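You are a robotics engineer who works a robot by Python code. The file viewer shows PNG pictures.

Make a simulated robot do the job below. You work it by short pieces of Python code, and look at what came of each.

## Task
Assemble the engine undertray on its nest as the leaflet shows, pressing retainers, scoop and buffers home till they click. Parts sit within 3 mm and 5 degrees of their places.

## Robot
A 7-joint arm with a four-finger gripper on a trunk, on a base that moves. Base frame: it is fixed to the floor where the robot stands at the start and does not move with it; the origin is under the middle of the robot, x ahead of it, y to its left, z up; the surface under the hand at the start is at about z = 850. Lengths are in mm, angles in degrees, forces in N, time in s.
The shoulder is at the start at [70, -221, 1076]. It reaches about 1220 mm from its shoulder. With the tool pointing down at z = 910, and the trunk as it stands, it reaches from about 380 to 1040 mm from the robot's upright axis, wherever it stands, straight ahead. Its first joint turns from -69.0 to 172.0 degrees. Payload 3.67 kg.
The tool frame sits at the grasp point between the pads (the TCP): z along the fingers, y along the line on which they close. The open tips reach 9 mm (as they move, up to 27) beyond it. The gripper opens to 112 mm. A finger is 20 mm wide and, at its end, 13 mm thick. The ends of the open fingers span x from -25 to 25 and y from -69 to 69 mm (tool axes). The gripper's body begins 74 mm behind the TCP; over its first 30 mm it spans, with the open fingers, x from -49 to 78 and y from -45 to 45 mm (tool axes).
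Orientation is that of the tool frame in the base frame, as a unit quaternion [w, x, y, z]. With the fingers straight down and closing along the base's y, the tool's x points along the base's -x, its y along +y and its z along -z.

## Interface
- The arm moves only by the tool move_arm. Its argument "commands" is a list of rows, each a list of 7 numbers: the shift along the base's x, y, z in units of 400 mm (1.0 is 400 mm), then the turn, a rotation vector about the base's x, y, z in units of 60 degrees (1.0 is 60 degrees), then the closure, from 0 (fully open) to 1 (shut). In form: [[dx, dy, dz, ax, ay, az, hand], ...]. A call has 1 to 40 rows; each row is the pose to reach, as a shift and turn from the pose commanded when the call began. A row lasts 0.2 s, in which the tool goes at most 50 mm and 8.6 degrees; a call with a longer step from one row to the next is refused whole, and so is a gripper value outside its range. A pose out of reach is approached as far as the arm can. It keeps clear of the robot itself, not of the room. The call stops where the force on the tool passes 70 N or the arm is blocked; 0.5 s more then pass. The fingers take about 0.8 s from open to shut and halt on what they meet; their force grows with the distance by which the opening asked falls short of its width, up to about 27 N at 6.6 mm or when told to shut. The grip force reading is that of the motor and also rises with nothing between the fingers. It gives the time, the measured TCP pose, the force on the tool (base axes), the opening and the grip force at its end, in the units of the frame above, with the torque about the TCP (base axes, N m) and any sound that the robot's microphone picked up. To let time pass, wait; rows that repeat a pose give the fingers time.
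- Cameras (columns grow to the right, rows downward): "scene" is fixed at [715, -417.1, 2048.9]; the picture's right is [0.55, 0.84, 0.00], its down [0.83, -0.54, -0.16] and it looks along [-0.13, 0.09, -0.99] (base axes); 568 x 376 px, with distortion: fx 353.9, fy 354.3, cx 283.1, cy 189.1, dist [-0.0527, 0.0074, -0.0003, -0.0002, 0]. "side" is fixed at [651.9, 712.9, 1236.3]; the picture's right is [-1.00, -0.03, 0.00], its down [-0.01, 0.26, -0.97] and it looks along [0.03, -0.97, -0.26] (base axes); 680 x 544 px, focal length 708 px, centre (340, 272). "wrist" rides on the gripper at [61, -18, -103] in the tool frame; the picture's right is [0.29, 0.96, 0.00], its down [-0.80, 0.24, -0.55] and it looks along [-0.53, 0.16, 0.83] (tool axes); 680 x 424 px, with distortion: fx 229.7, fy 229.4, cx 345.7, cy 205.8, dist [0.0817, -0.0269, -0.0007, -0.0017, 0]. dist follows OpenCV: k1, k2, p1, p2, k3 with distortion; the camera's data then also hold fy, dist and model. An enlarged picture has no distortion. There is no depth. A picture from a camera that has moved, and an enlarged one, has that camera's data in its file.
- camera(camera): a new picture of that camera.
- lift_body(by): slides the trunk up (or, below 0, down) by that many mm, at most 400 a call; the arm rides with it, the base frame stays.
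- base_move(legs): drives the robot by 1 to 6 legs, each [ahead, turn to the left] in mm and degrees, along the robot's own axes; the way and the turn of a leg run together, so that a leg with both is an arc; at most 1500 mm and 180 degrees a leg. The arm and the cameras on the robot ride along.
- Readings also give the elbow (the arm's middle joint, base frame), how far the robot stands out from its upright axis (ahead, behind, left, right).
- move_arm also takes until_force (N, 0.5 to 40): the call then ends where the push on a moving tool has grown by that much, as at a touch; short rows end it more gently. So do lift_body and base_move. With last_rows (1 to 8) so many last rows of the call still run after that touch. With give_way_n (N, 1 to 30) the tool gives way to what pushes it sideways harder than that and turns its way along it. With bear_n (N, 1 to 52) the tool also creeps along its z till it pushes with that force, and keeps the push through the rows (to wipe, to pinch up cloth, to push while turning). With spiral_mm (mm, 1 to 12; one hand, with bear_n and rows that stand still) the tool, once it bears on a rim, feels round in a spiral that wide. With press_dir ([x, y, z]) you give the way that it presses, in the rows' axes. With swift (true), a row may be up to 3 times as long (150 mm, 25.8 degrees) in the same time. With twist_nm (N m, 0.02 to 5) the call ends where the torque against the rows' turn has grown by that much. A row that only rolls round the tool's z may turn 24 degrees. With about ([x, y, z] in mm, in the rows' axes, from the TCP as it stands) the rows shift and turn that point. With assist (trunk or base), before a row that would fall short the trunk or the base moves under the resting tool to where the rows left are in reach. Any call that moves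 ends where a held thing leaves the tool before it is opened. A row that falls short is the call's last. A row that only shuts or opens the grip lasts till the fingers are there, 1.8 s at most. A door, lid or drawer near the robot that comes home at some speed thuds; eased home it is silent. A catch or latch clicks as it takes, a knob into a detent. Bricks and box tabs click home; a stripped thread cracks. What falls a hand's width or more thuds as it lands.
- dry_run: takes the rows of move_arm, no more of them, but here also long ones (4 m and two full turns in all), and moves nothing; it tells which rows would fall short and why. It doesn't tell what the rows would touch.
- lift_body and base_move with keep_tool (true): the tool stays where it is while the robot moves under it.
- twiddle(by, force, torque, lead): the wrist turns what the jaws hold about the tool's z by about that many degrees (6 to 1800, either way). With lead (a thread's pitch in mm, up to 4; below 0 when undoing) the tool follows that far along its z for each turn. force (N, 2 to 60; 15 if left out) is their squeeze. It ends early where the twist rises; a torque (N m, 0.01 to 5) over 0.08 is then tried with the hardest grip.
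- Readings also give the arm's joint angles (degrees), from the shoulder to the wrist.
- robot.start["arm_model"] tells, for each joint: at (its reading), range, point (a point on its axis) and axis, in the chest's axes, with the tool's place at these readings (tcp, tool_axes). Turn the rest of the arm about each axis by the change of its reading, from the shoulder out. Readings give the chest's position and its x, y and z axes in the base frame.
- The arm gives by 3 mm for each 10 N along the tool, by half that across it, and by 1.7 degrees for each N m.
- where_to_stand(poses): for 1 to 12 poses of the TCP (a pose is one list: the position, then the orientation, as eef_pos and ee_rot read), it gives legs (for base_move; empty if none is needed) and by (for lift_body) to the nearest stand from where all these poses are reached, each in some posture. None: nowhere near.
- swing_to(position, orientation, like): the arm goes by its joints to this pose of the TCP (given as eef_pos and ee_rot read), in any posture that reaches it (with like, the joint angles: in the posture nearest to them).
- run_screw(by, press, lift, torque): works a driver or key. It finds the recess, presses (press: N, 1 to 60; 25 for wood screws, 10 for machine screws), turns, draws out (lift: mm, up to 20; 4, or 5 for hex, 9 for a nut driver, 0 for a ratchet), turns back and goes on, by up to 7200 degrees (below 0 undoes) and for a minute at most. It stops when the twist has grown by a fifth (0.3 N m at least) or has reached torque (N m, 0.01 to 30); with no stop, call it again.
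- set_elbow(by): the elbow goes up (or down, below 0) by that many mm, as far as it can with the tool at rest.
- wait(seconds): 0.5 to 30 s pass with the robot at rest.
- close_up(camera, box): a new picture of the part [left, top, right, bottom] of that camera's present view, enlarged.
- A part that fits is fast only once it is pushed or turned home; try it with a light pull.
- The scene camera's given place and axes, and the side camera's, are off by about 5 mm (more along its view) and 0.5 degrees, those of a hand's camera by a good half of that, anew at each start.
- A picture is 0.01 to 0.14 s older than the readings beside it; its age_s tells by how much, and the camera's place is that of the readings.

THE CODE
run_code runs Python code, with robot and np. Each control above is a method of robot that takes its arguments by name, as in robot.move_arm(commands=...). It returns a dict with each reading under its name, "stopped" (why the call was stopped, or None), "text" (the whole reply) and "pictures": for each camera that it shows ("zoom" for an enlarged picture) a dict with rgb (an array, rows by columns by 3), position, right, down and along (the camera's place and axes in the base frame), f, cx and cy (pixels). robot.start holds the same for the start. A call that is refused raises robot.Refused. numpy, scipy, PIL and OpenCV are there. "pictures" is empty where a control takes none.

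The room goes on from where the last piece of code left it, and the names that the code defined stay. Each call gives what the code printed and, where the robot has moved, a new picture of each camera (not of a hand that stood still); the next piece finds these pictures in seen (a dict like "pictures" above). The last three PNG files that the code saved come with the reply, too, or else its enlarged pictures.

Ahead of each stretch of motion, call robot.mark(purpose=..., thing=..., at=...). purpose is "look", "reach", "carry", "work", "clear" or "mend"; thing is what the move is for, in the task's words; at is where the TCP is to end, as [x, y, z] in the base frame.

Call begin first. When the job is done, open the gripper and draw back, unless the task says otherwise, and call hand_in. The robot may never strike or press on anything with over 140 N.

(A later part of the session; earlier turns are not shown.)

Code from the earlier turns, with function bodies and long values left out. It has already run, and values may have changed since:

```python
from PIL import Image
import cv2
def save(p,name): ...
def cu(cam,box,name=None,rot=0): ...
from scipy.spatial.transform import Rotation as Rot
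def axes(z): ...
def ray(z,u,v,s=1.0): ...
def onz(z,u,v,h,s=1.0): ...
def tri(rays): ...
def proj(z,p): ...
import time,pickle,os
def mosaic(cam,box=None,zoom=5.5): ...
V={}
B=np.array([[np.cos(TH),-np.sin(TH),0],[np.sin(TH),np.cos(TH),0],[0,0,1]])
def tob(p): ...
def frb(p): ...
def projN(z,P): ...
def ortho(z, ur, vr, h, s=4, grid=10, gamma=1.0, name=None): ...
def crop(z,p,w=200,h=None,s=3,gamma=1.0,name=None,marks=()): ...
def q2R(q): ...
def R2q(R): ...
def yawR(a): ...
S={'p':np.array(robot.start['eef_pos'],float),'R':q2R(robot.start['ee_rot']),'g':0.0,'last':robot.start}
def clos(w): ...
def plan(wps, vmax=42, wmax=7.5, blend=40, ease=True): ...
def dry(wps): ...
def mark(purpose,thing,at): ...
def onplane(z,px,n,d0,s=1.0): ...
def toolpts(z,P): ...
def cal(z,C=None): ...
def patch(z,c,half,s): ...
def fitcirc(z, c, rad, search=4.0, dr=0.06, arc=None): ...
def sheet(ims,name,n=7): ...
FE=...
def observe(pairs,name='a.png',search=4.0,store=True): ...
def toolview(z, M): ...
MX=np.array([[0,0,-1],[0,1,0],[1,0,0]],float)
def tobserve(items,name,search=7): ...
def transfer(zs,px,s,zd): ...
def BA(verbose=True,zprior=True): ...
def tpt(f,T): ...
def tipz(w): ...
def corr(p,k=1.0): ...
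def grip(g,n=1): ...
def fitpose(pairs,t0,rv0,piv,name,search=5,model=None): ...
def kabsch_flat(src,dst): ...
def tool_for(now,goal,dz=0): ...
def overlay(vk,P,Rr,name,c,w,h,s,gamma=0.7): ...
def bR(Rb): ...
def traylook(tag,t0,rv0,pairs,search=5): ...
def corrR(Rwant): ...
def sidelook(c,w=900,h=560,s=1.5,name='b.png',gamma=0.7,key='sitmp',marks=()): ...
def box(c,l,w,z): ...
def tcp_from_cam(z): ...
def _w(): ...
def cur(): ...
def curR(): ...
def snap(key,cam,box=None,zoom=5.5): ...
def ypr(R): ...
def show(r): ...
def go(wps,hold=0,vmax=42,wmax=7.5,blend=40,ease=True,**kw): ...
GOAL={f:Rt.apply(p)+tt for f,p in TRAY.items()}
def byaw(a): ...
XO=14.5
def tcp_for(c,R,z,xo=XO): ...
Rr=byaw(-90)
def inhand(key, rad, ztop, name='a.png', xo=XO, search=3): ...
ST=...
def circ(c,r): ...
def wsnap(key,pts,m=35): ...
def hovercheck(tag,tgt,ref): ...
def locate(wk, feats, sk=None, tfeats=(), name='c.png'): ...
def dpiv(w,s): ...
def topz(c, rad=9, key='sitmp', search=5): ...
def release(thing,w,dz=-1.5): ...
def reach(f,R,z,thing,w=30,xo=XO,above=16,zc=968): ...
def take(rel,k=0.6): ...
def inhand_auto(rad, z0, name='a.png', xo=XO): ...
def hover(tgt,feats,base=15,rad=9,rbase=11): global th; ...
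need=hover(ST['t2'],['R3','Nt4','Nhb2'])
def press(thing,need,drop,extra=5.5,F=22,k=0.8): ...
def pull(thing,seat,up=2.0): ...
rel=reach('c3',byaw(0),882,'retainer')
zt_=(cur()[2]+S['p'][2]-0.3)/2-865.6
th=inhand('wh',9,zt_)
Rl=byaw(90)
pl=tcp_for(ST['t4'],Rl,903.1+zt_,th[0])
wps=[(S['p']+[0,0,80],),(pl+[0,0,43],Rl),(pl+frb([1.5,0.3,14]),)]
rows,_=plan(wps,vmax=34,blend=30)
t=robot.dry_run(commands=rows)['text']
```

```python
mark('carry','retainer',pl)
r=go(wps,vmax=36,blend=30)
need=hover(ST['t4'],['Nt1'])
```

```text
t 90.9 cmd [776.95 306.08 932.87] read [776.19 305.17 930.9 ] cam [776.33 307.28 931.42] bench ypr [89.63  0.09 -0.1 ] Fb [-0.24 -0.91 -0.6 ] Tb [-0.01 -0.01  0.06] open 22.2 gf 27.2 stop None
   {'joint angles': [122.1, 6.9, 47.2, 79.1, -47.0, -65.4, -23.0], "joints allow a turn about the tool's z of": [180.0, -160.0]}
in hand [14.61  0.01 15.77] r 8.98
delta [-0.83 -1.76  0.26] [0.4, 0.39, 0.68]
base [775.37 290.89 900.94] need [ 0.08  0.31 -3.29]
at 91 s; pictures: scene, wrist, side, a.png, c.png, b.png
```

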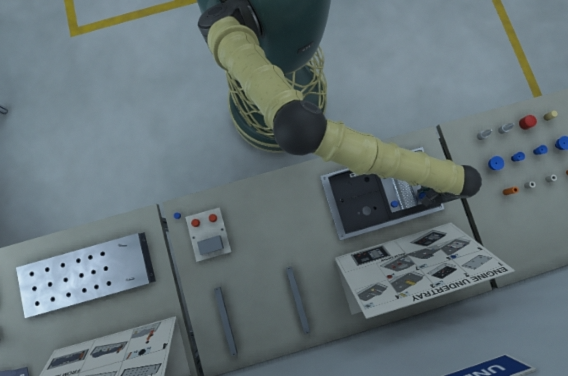

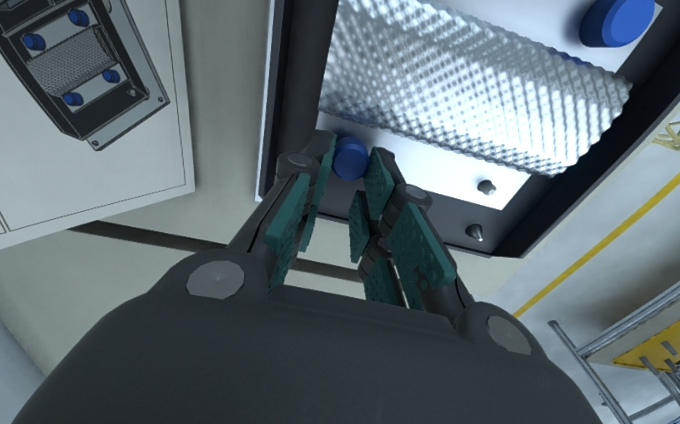

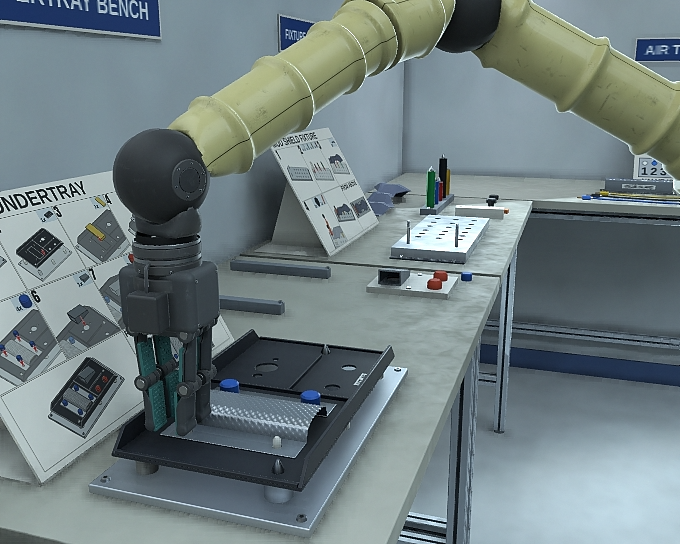

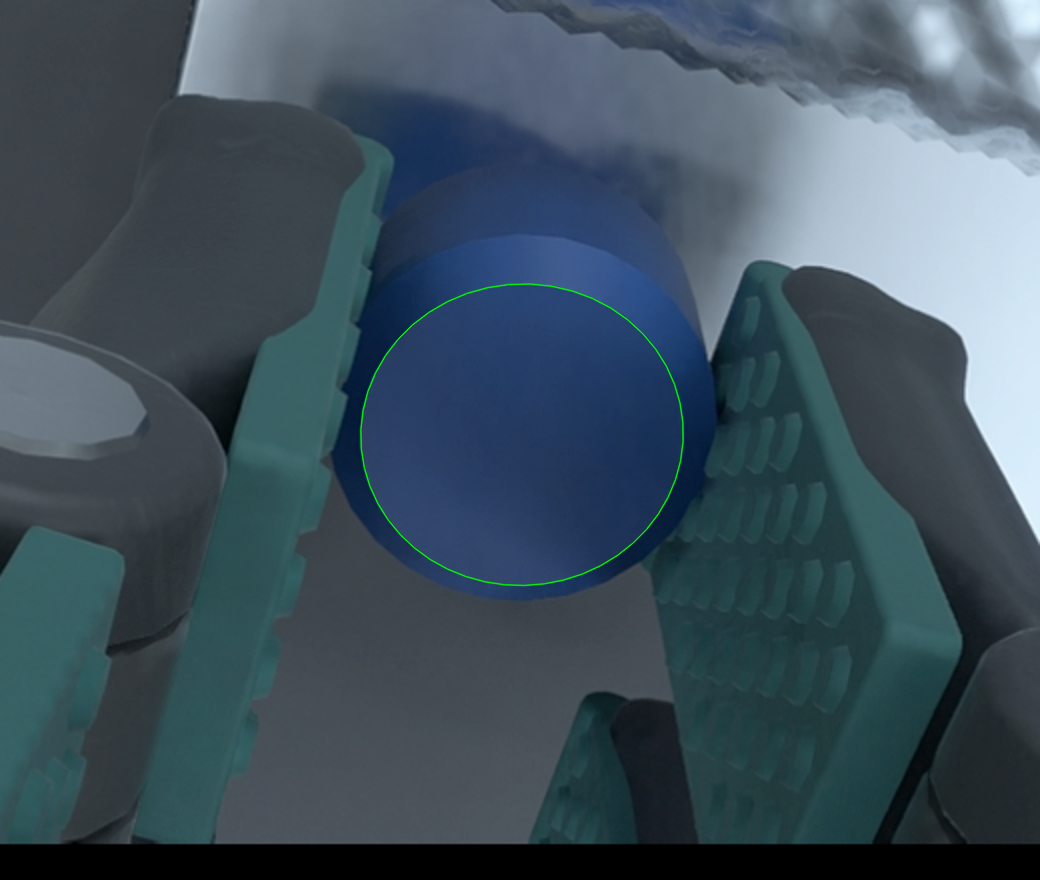

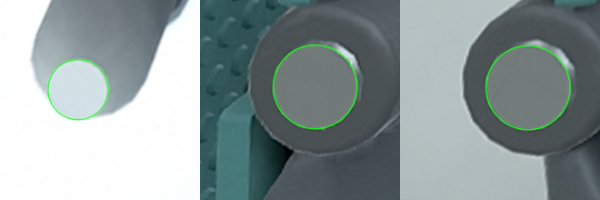

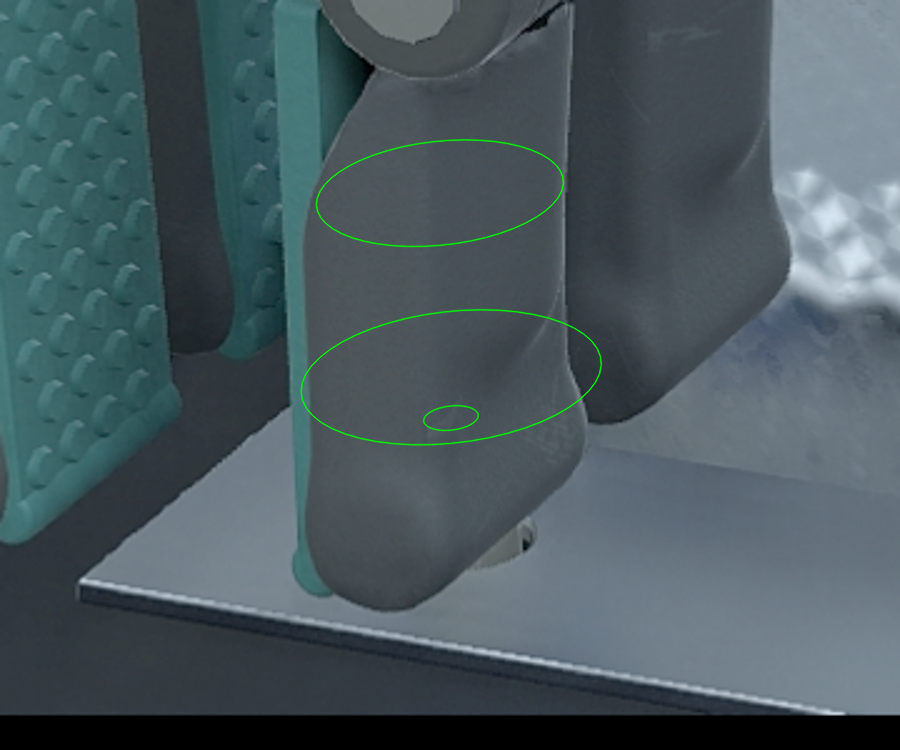

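```python
r,seat=press('retainer',need,-need[2]+9.55)
if r.get('heard'): pull('retainer',seat)
```

```text
t 92.8 cmd [777.02 306.33 914.53] read [776.02 306.06 917.1 ] cam [774.97 306.93 919.08] bench ypr [89.65  0.09 -0.23] Fb [ 0.32 -1.05  9.4 ] Tb [-0.15 -0.    0.04] open 22.2 gf 27.0 stop None
   {'joint angles': [121.5, 6.5, 46.6, 79.2, -47.2, -64.4, -22.8], "joints allow a turn about the tool's z of": [180.0, -160.0], 'heard': 'snap'}
t 93.7 cmd [777.02 306.33 922.03] read [777.28 305.71 919.6 ] cam [776.12 306.92 920.95] bench ypr [90.02 -0.06  0.25] Fb [-1.6   0.45 -2.6 ] Tb [ 0.03 -0.   -0.05] open 22.2 gf 26.9 stop None
   {'mean force': [-1.25, 0.03, -2.7], 'joint angles': [121.8, 6.8, 46.7, 79.6, -47.2, -63.9, -23.2], "joints allow a turn about the tool's z of": [180.0, -160.0]}
at 94 s; pictures: scene, wrist, side
```

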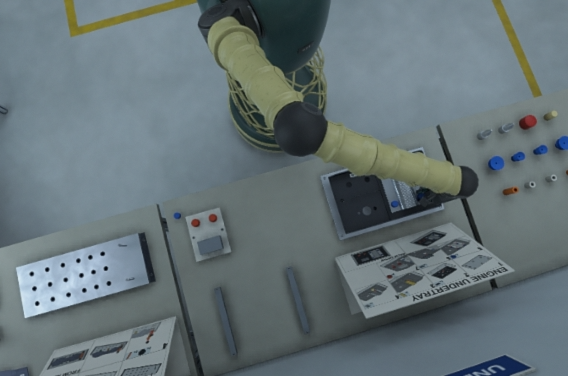

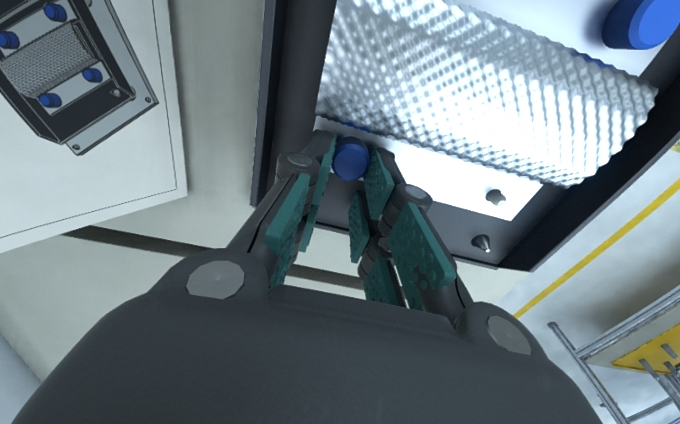

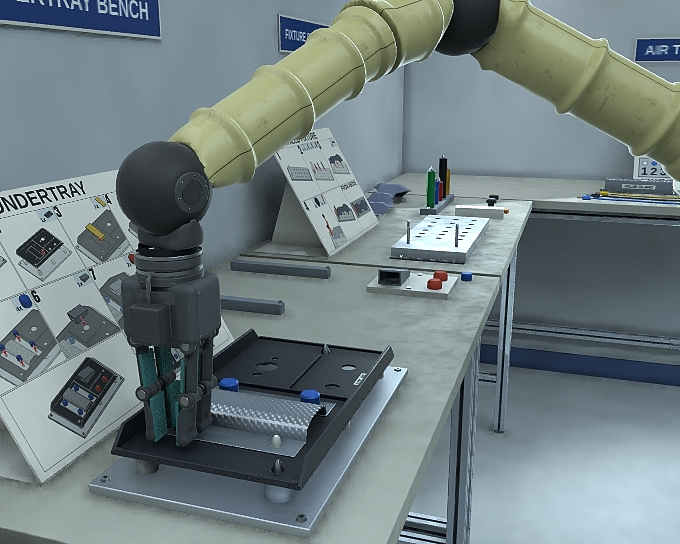

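```python
release('retainer',30,-2.3)
TILT=Rot.from_euler('y',-11,degrees=True); T4=np.array([14,0,16.9])
Rp=byaw(-62)*TILT; pk=frb(FE['c4'][0])-Rp.apply(T4); print(tob(pk),Rp.apply([1,0,0]))
up=S['p'].copy(); up[2]=972; ov=pk.copy(); ov[2]=972
wps=[(up,),(ov,Rp,clos(30)),(pk+frb([1.2,0,18]),)]
rows,_=plan(wps,blend=35); t=robot.dry_run(commands=rows)['text']; print(len(rows),t)
ortho(cal(V['sc0']),(560,790),(-560,-350),862.6,s=5,name='b.png');
if 'every row' in t:
    mark('reach','retainer',pk)
    go(wps,blend=35)
    snap('wpc4','wrist',[285,95,415,205],5)
    c=list(observe([('wpc4','c4')],'a.png',3.5,store=False).values())[0]
    rel=tob(frb(c)-Rp.apply(T4)-cur()); print(rel)
    sidelook([726,225,895],1200,700,1.2,name='c.png',marks=[circ(ST['t1'],2)]+[circ(GOAL['hs0'],15)]); topz(ST['t4']+[0,0,5.4]);
```

```text
t 94.7 cmd [777.02 306.33 919.73] read [775.25 306.87 918.8 ] cam [775.15 308.37 919.52] bench ypr [90.02  0.17 -0.13] Fb [0.49 0.46 0.1 ] Tb [ 0.02 -0.03 -0.02] open 30.3 gf 0.1 stop None
   {'joint angles': [121.2, 6.9, 47.3, 79.4, -47.9, -64.7, -22.8], "joints allow a turn about the tool's z of": [180.0, -160.0]}
[ 614.53 -523.47  884.85] [-0.19  0.96 -0.19]
25 every row is in reach
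t 100.3 cmd [ 615.73 -523.47  902.85] read [ 614.27 -523.06  902.1 ] cam [ 613.42 -523.61  903.17] bench ypr [-62.67  -5.34  -9.71] Fb [ 0.12 -0.07 -0.1 ] Tb [ 0.01  0.   -0.01] open 30.3 gf 0.1 stop None
   {'joint angles': [161.1, 21.1, -46.0, 122.1, -15.5, -20.9, 43.7], "joints allow a turn about the tool's z of": [200.0, -240.0]}
[  0.47  -0.49 -18.31]
top [775.33 291.13 903.06] r 8.94
at 100 s; pictures: scene, wrist, side, b.png, a.png, c.png
```

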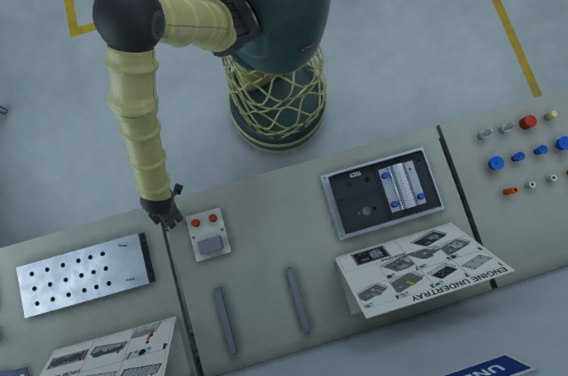

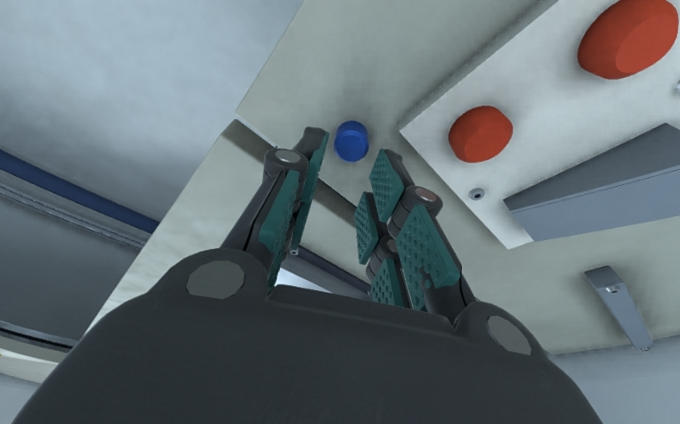

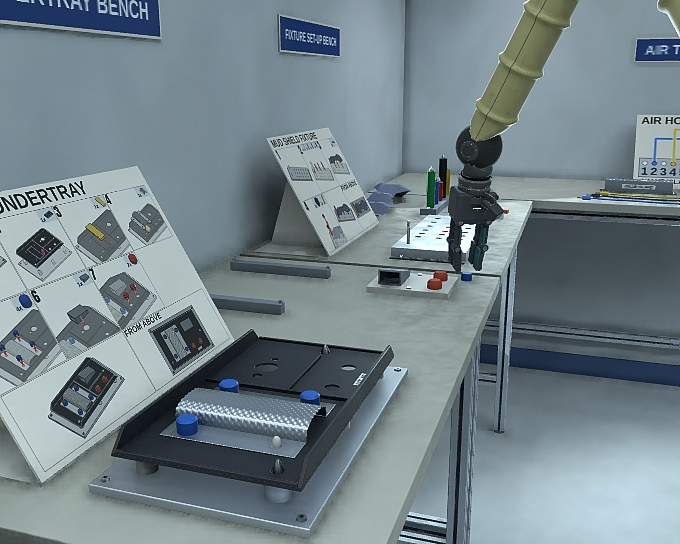

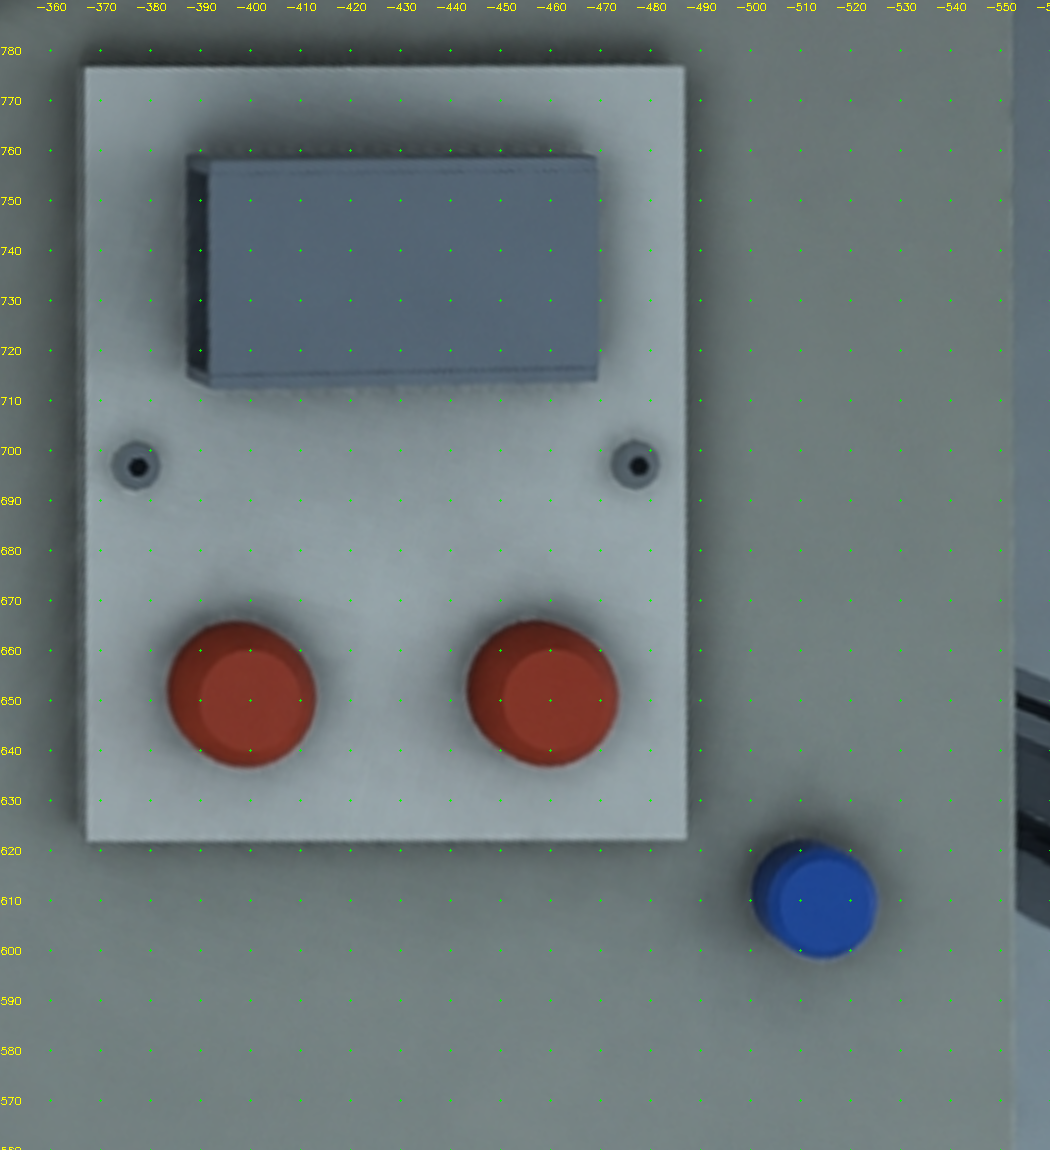

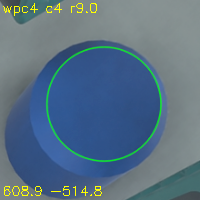

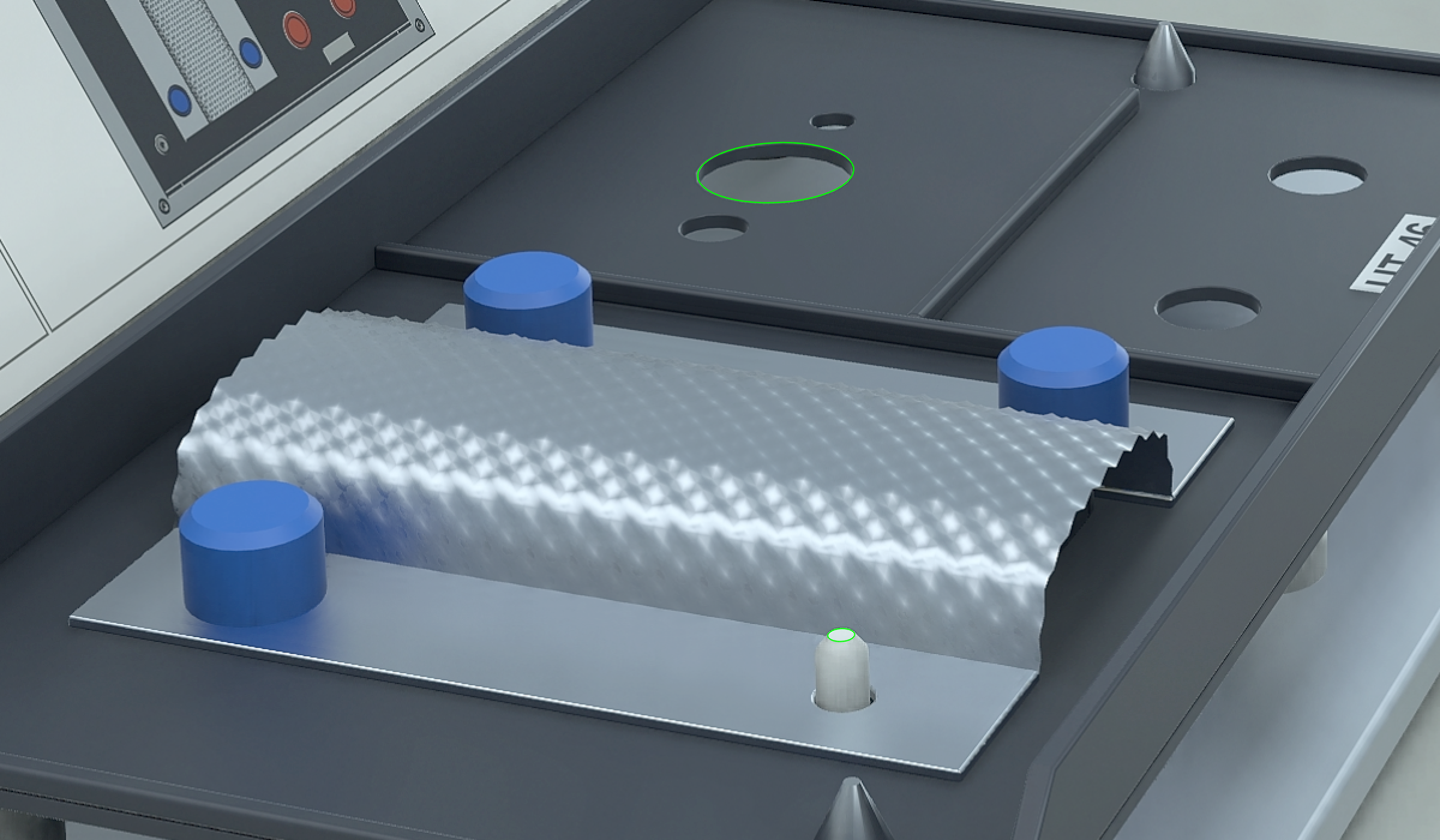

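```python
FE['R4']=(np.array([775.35,291.15,903.05]),9)
rel[2]=-17.9
take(rel)
def inhand_w(key,rad,ztop,guess):
    snap(key,'wrist',[285,95,415,205],5); z=cal(V[key]); g=tob(cur()+curR().apply(guess))
    if ztop is not None: g[2]=ztop
    c,rr,im=fitcirc(z,g,rad,3); t=curR().inv().apply(frb(c)-cur()); print('in hand',t,'r',round(rr,2))
    crop(z,frb(c),520,440,1.6,0.75,'a.png',[circ(c,rr)]); return t
th=inhand_w('wh',9,865.6+(cur()[2]-S['p'][2]+0.3)/2,T4)
Rl=byaw(90)*TILT
pl=frb(ST['t1']+[0,0,5.4])-Rl.apply(th)
wps=[(S['p']+[0,0,82],),(pl+[0,0,43],Rl),(pl+frb([1.5,0.3,14]),)]
rows,_=plan(wps,vmax=38,blend=30); t=robot.dry_run(commands=rows)['text']; print(len(rows),t)
if 'every row' in t and abs(S['last']['opening']-22)<1:
    mark('carry','retainer',pl)
    r=go(wps,vmax=38,blend=30)
    th=inhand_w('wh',9,None,th)
    wsnap('wr',[FE['R4'][0]],45)
    sidelook(ST['t1']+[0,20,30],520,620,2)
    w=S['last']['opening']; M=np.diag([1.,-1,-1])@MX
    d=locate('wr',['R4'],'sitmp',[(np.array(dpiv(w,s))*[-1,1,1],4.3,M) for s in (1,-1)])
    c=tob(cur()+curR().apply(th))-[0,0,15]+d; need=ST['t1']-c; print('base',c,'need',need)
    crop(cal(V['sitmp']),frb(c),420,380,2.5,0.7,'b.png',[circ(ST['t1'],2),circ(c,11),circ(c+[0,0,15],9)])
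```

```text
t 101.7 cmd [ 616.01 -523.76  884.95] read [ 615.23 -523.81  885.3 ] cam [ 614.66 -525.13  884.88] bench ypr [-62.69  -5.3   -9.66] Fb [ 0.28 -0.23 -0.1 ] Tb [-0.03  0.02  0.  ] open 30.3 gf 0.2 stop None
   {'joint angles': [159.4, 22.2, -45.6, 122.0, -15.4, -19.0, 43.8], "joints allow a turn about the tool's z of": [200.0, -240.0]}
t 102.2 cmd [ 616.01 -523.76  884.95] read [ 615.97 -524.53  884.7 ] cam [ 613.88 -524.58  885.21] bench ypr [-62.52  -5.24  -9.57] Fb [-0.79 -0.14  1.4 ] Tb [0.   0.02 0.01] open 22.1 gf 26.7 stop None
   {'mean force': [0.08, -0.21, 0.0], 'joint angles': [159.4, 22.1, -45.6, 122.0, -15.4, -19.1, 43.8], "joints allow a turn about the tool's z of": [200.0, -240.0]}
in hand [14.81 -0.03 16.84] r 8.92
27 every row is in reach
t 108.1 cmd [677.02 302.63 936.4 ] read [676.74 302.47 935.  ] cam [676.29 303.49 936.56] bench ypr [90.06  0.14 11.23] Fb [ 0.66 -0.11  0.5 ] Tb [-0.01  0.01 -0.03] open 22.1 gf 26.8 stop None
   {'joint angles': [132.9, 7.7, 41.2, 98.1, -37.5, -44.0, -21.5], "joints allow a turn about the tool's z of": [140.0, -170.0]}
in hand [14.87 -0.04 16.82] r 8.95
delta [-0.37 -1.46 -0.1 ] [0.04, 0.5, 0.53]
base [675.93 290.72 902.06] need [-0.38  0.28 -4.41]
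at 108 s; pictures: scene, wrist, side, a.png, c.png, b.png
```

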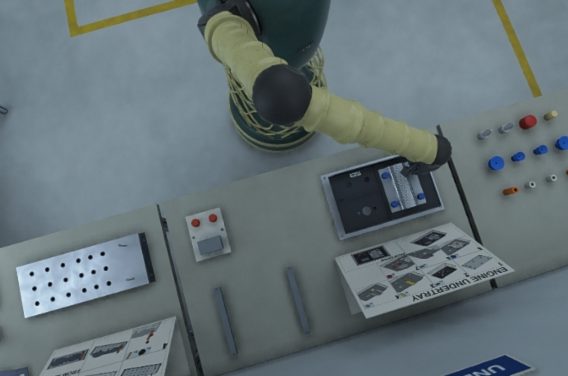

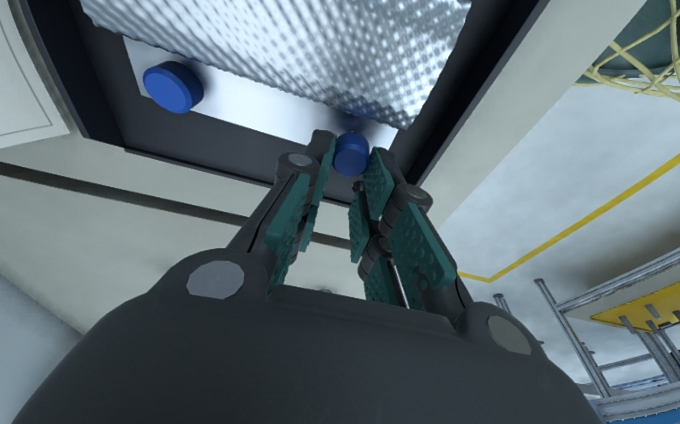

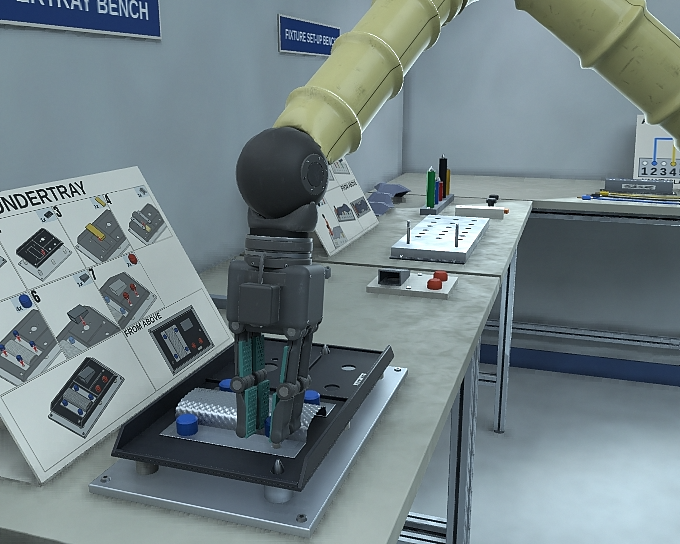

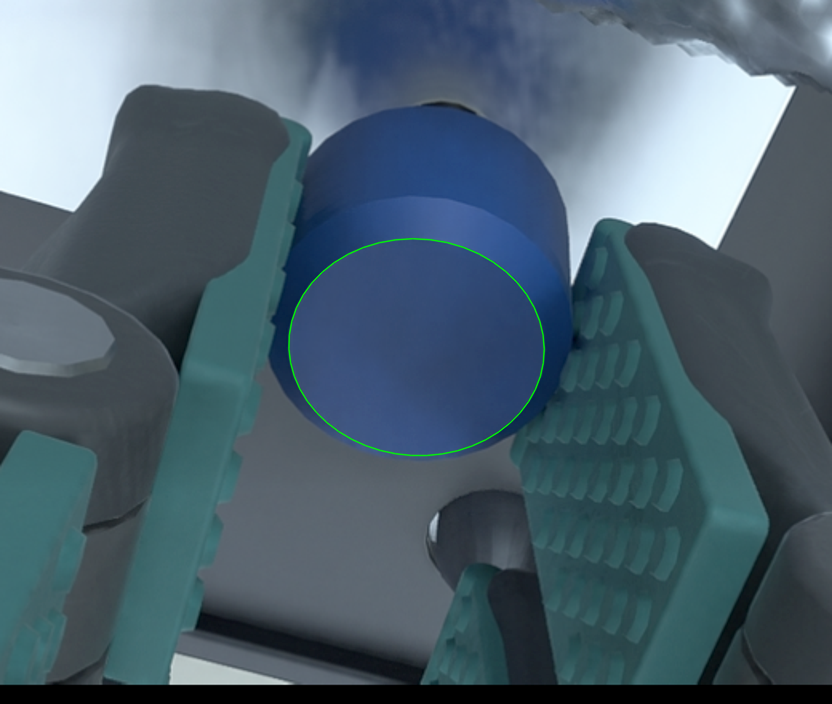

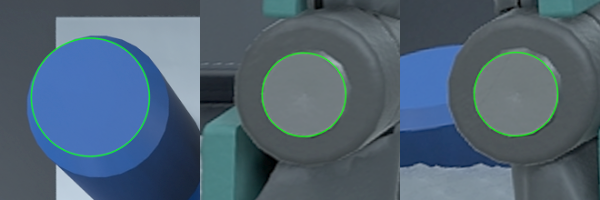

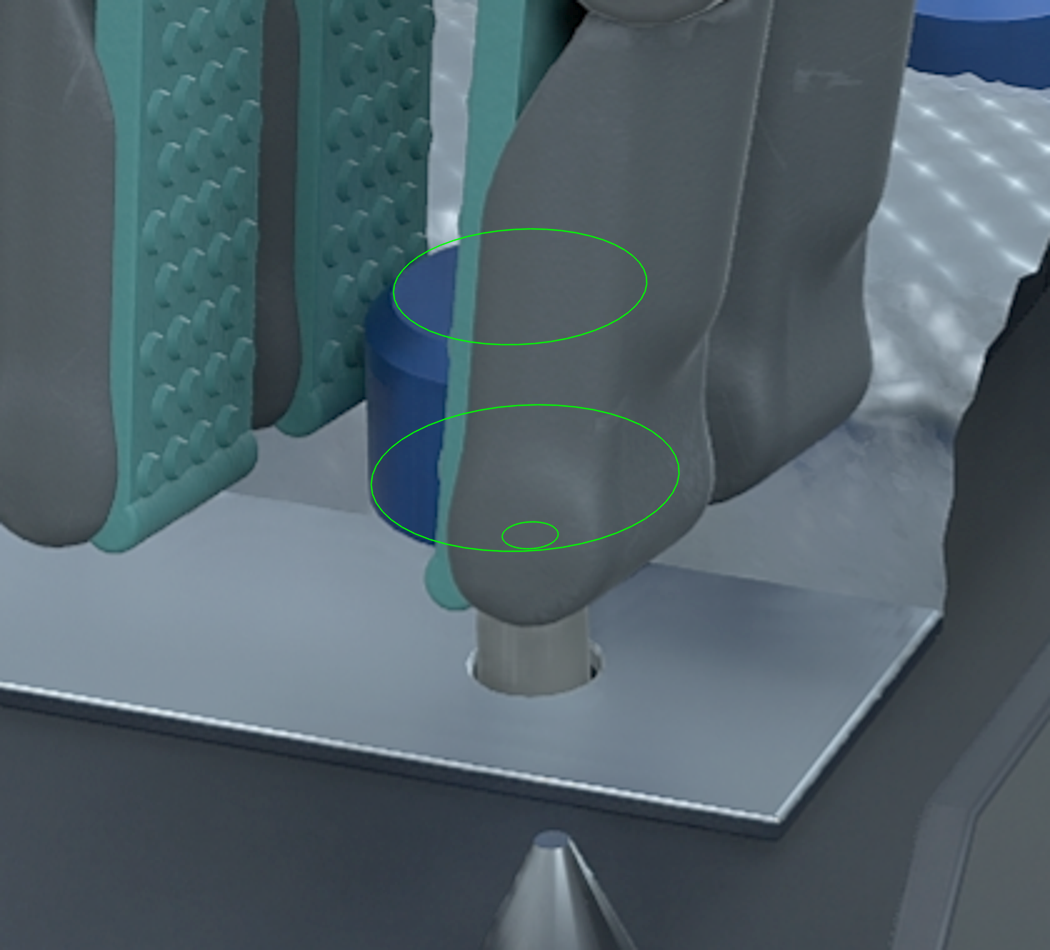

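```python
need[0]-=0.3
r,seat=press('retainer',need,-need[2]+9.55,extra=6)
sidelook(ST['t1']+[0,10,10],420,380,2.2,name='a.png',marks=[circ(ST['t1']+[0,0,5.4],9)])
if r.get('heard'): pull('retainer',seat)
def scoopwire(c,yaw=0,h1=28,h2=12,L=80,W=44):
    P=[]
    for j in (1,-1): P.append([[j*W/2,L/2,0],[j*W/2,L/2,h1],[j*W/2,-L/2,h2],[j*W/2,-L/2,0],[j*W/2,L/2,0]])
    for v,h in ((L/2,0),(L/2,h1),(-L/2,h2)): P.append([[W/2,v,h],[-W/2,v,h]])
    return [(Rot.from_euler('z',yaw,degrees=True).apply(np.array(p,float))+c)@B.T for p in P]
SC=np.array([736.9,-427.1,862.6])
ims=[]
for k,w in (('si0',240),('w9',760),('w1',420),('sc0',170)):
    if k=='w9': k='w2'; w=560
    crop(cal(V[k]),frb(SC+[0,0,12]),w,int(w*0.8),720/w,0.7,'t.png',scoopwire(SC,0.15)); ims.append(cv2.resize(np.array(Image.open('t.png')),(720,576)))
os.remove('t.png'); sheet(ims,'b.png',2)
```

```text
t 109.8 cmd [676.47 302.85 916.44] read [674.54 301.8  921.8 ] cam [674.78 303.19 922.85] bench ypr [89.93 -0.03 11.12] Fb [-0.11 -0.66 14.6 ] Tb [-0.17  0.02 -0.01] open 22.1 gf 27.4 stop None
   {'joint angles': [132.2, 7.1, 40.5, 98.4, -37.8, -42.6, -21.3], "joints allow a turn about the tool's z of": [140.0, -170.0], 'heard': 'snap'}
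t 110.7 cmd [676.47 302.85 924.44] read [674.32 301.84 922.3 ] cam [674.63 303.17 923.47] bench ypr [89.97 -0.   11.2 ] Fb [ 1.61 -0.14 -3.3 ] Tb [ 0.05 -0.05  0.  ] open 22.1 gf 27.1 stop None
   {'mean force': [0.77, -0.55, -2.59], 'joint angles': [132.5, 7.2, 40.5, 98.6, -37.7, -42.5, -21.3], "joints allow a turn about the tool's z of": [140.0, -170.0]}
at 111 s; pictures: scene, wrist, side, a.png, b.png
```

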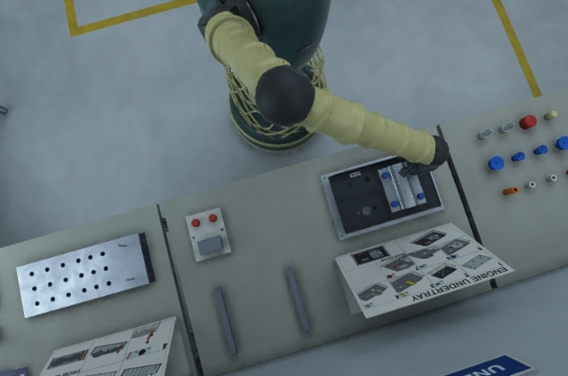

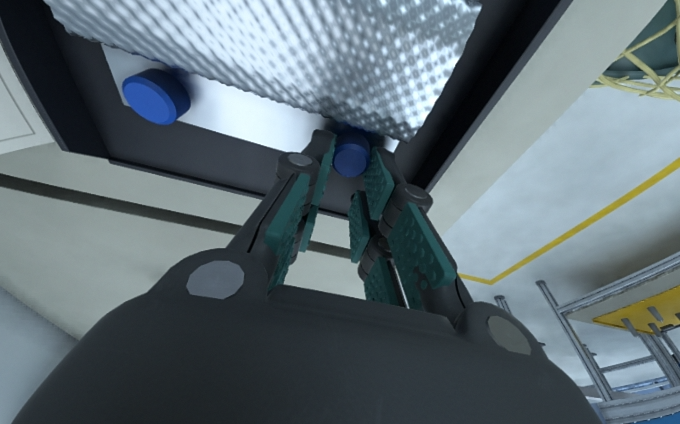

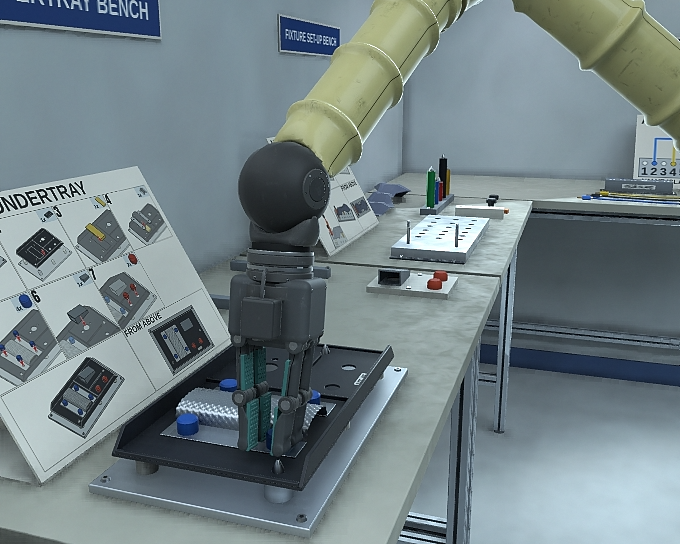

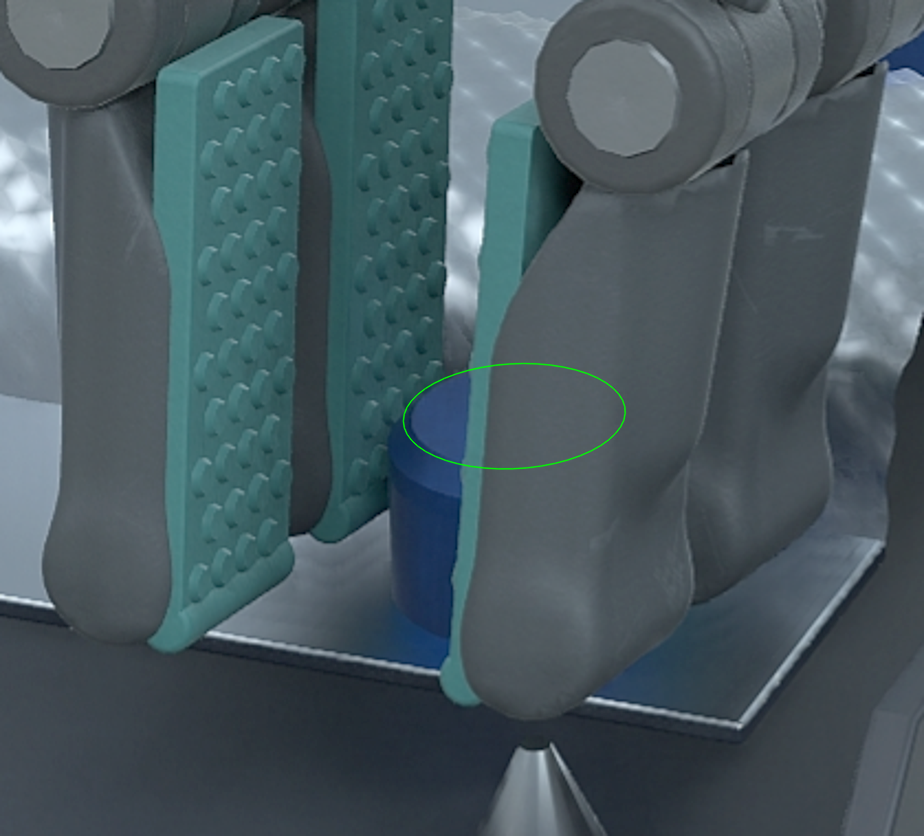

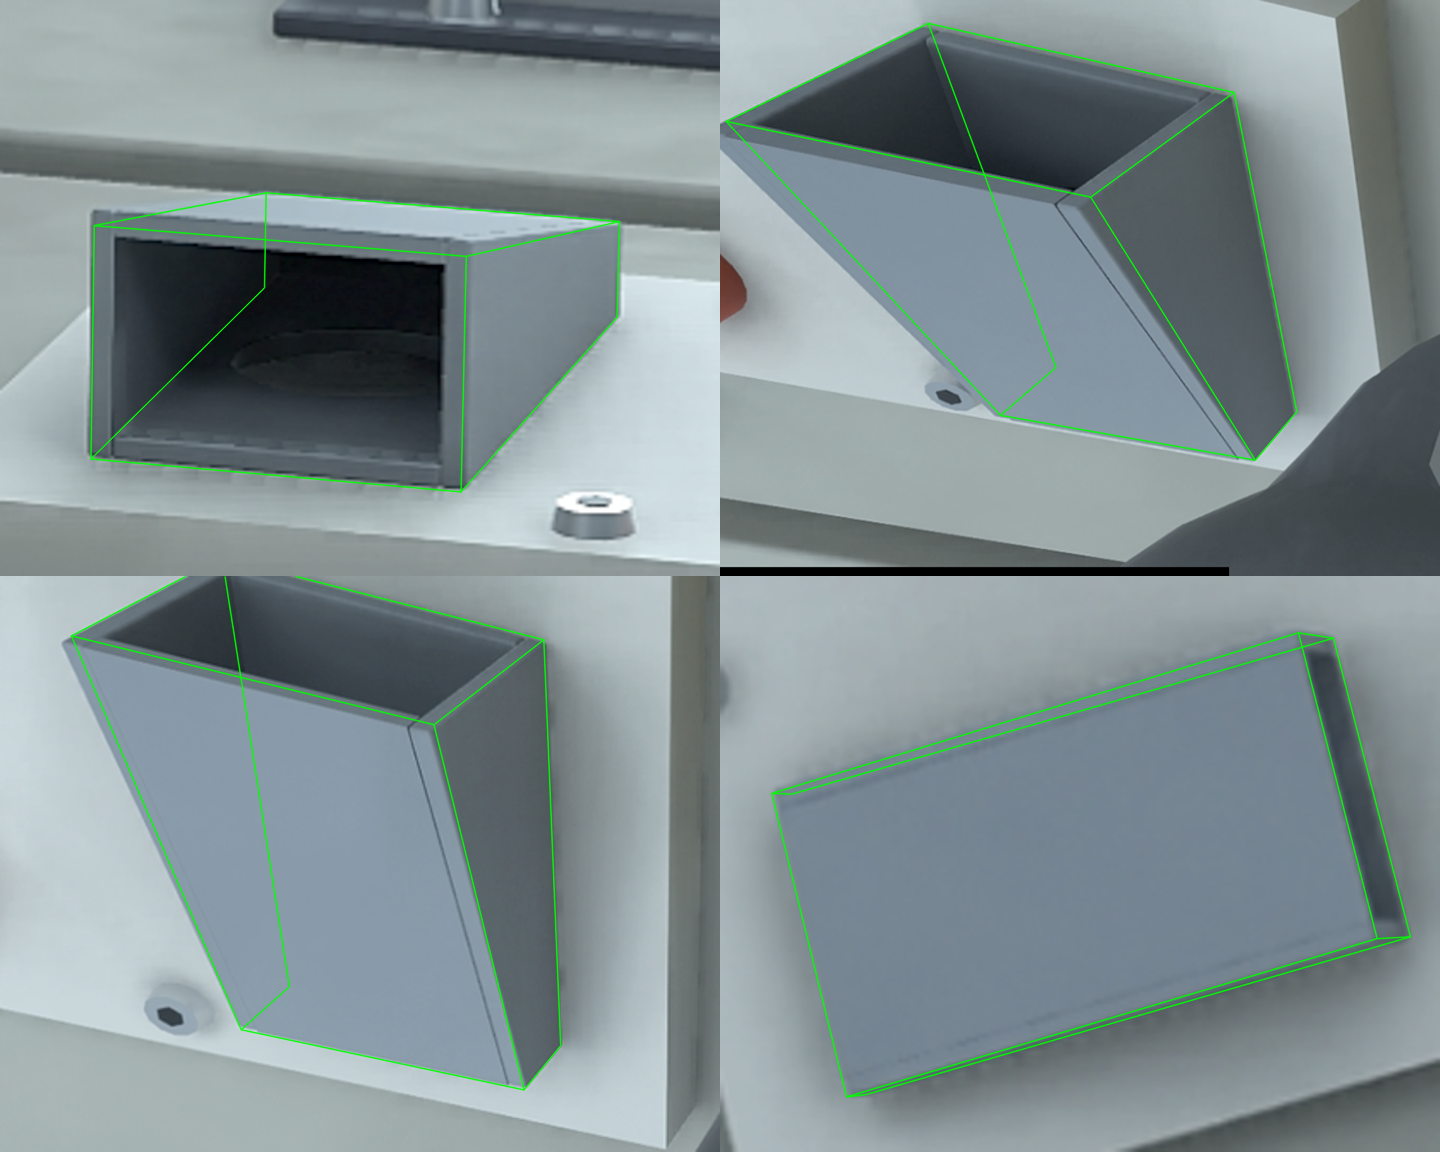

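```python
release('retainer',30,-1.5)
Rs_=byaw(90.15); pk=frb([736.9,-427.1,893.4])
up=S['p'].copy(); up[2]=972; ov=pk.copy(); ov[2]=975
wps=[(up,),(ov,Rs_,clos(54)),(pk+frb([1.5,0,22]),)]
rows,_=plan(wps,blend=35); t=robot.dry_run(commands=rows)['text']; print(len(rows),t)
assert 'every row' in t
mark('reach','scoop',pk)
go(wps,blend=35)
snap('ws1','wrist',[240,40,480,280],4)
o=observe([('ws1','k2')],'c.png',3,store=False); print(o,FE['k2'])
crop(cal(V['ws1']),frb(SC+[0,0,12]),800,800,1.3,0.7,'a.png',scoopwire(SC+list(o.values())[0]-FE['k2'][0],0.15,30))
sidelook([726,225,895],1200,700,1.2,name='b.png',marks=[circ(GOAL['hs0'],15)])
for k in ST: topz(ST[k]+[0,0,5.4])
```

```text
t 111.4 cmd [676.47 302.85 922.94] read [676.05 303.   921.4 ] cam [674.86 303.21 923.53] bench ypr [89.95  0.06 11.22] Fb [-0.58 -1.54  0.4 ] Tb [0.03 0.02 0.01] open 29.9 gf 0.0 stop None
   {'joint angles': [132.4, 7.2, 40.5, 98.5, -37.7, -42.6, -21.3], "joints allow a turn about the tool's z of": [140.0, -170.0]}
22 every row is in reach
t 117.3 cmd [ 738.4 -427.1  915.4] read [ 737.99 -426.99  914.7 ] cam [ 736.22 -426.21  916.3 ] bench ypr [90.24  0.08  0.07] Fb [-0.65  0.74 -0.4 ] Tb [-0.01  0.01  0.01] open 54.0 gf 0.0 stop None
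   {'joint angles': [164.8, 41.8, -19.8, 107.3, -43.1, -48.9, -76.6], "joints allow a turn about the tool's z of": [330.0, -100.0]}
{('ws1', 'k2'): array([ 695.59, -476.82,  865.81])} (array([ 697.07, -477.1 ,  865.81]), 2)
top [675.01 290.76 902.97] r 8.93
top [675.34 196.98 903.03] r 9.0
top [775.29 197.11 902.97] r 8.99
top [774.95 290.89 902.88] r 8.94
at 117 s; pictures: scene, wrist, side, c.png, a.png, b.png
```

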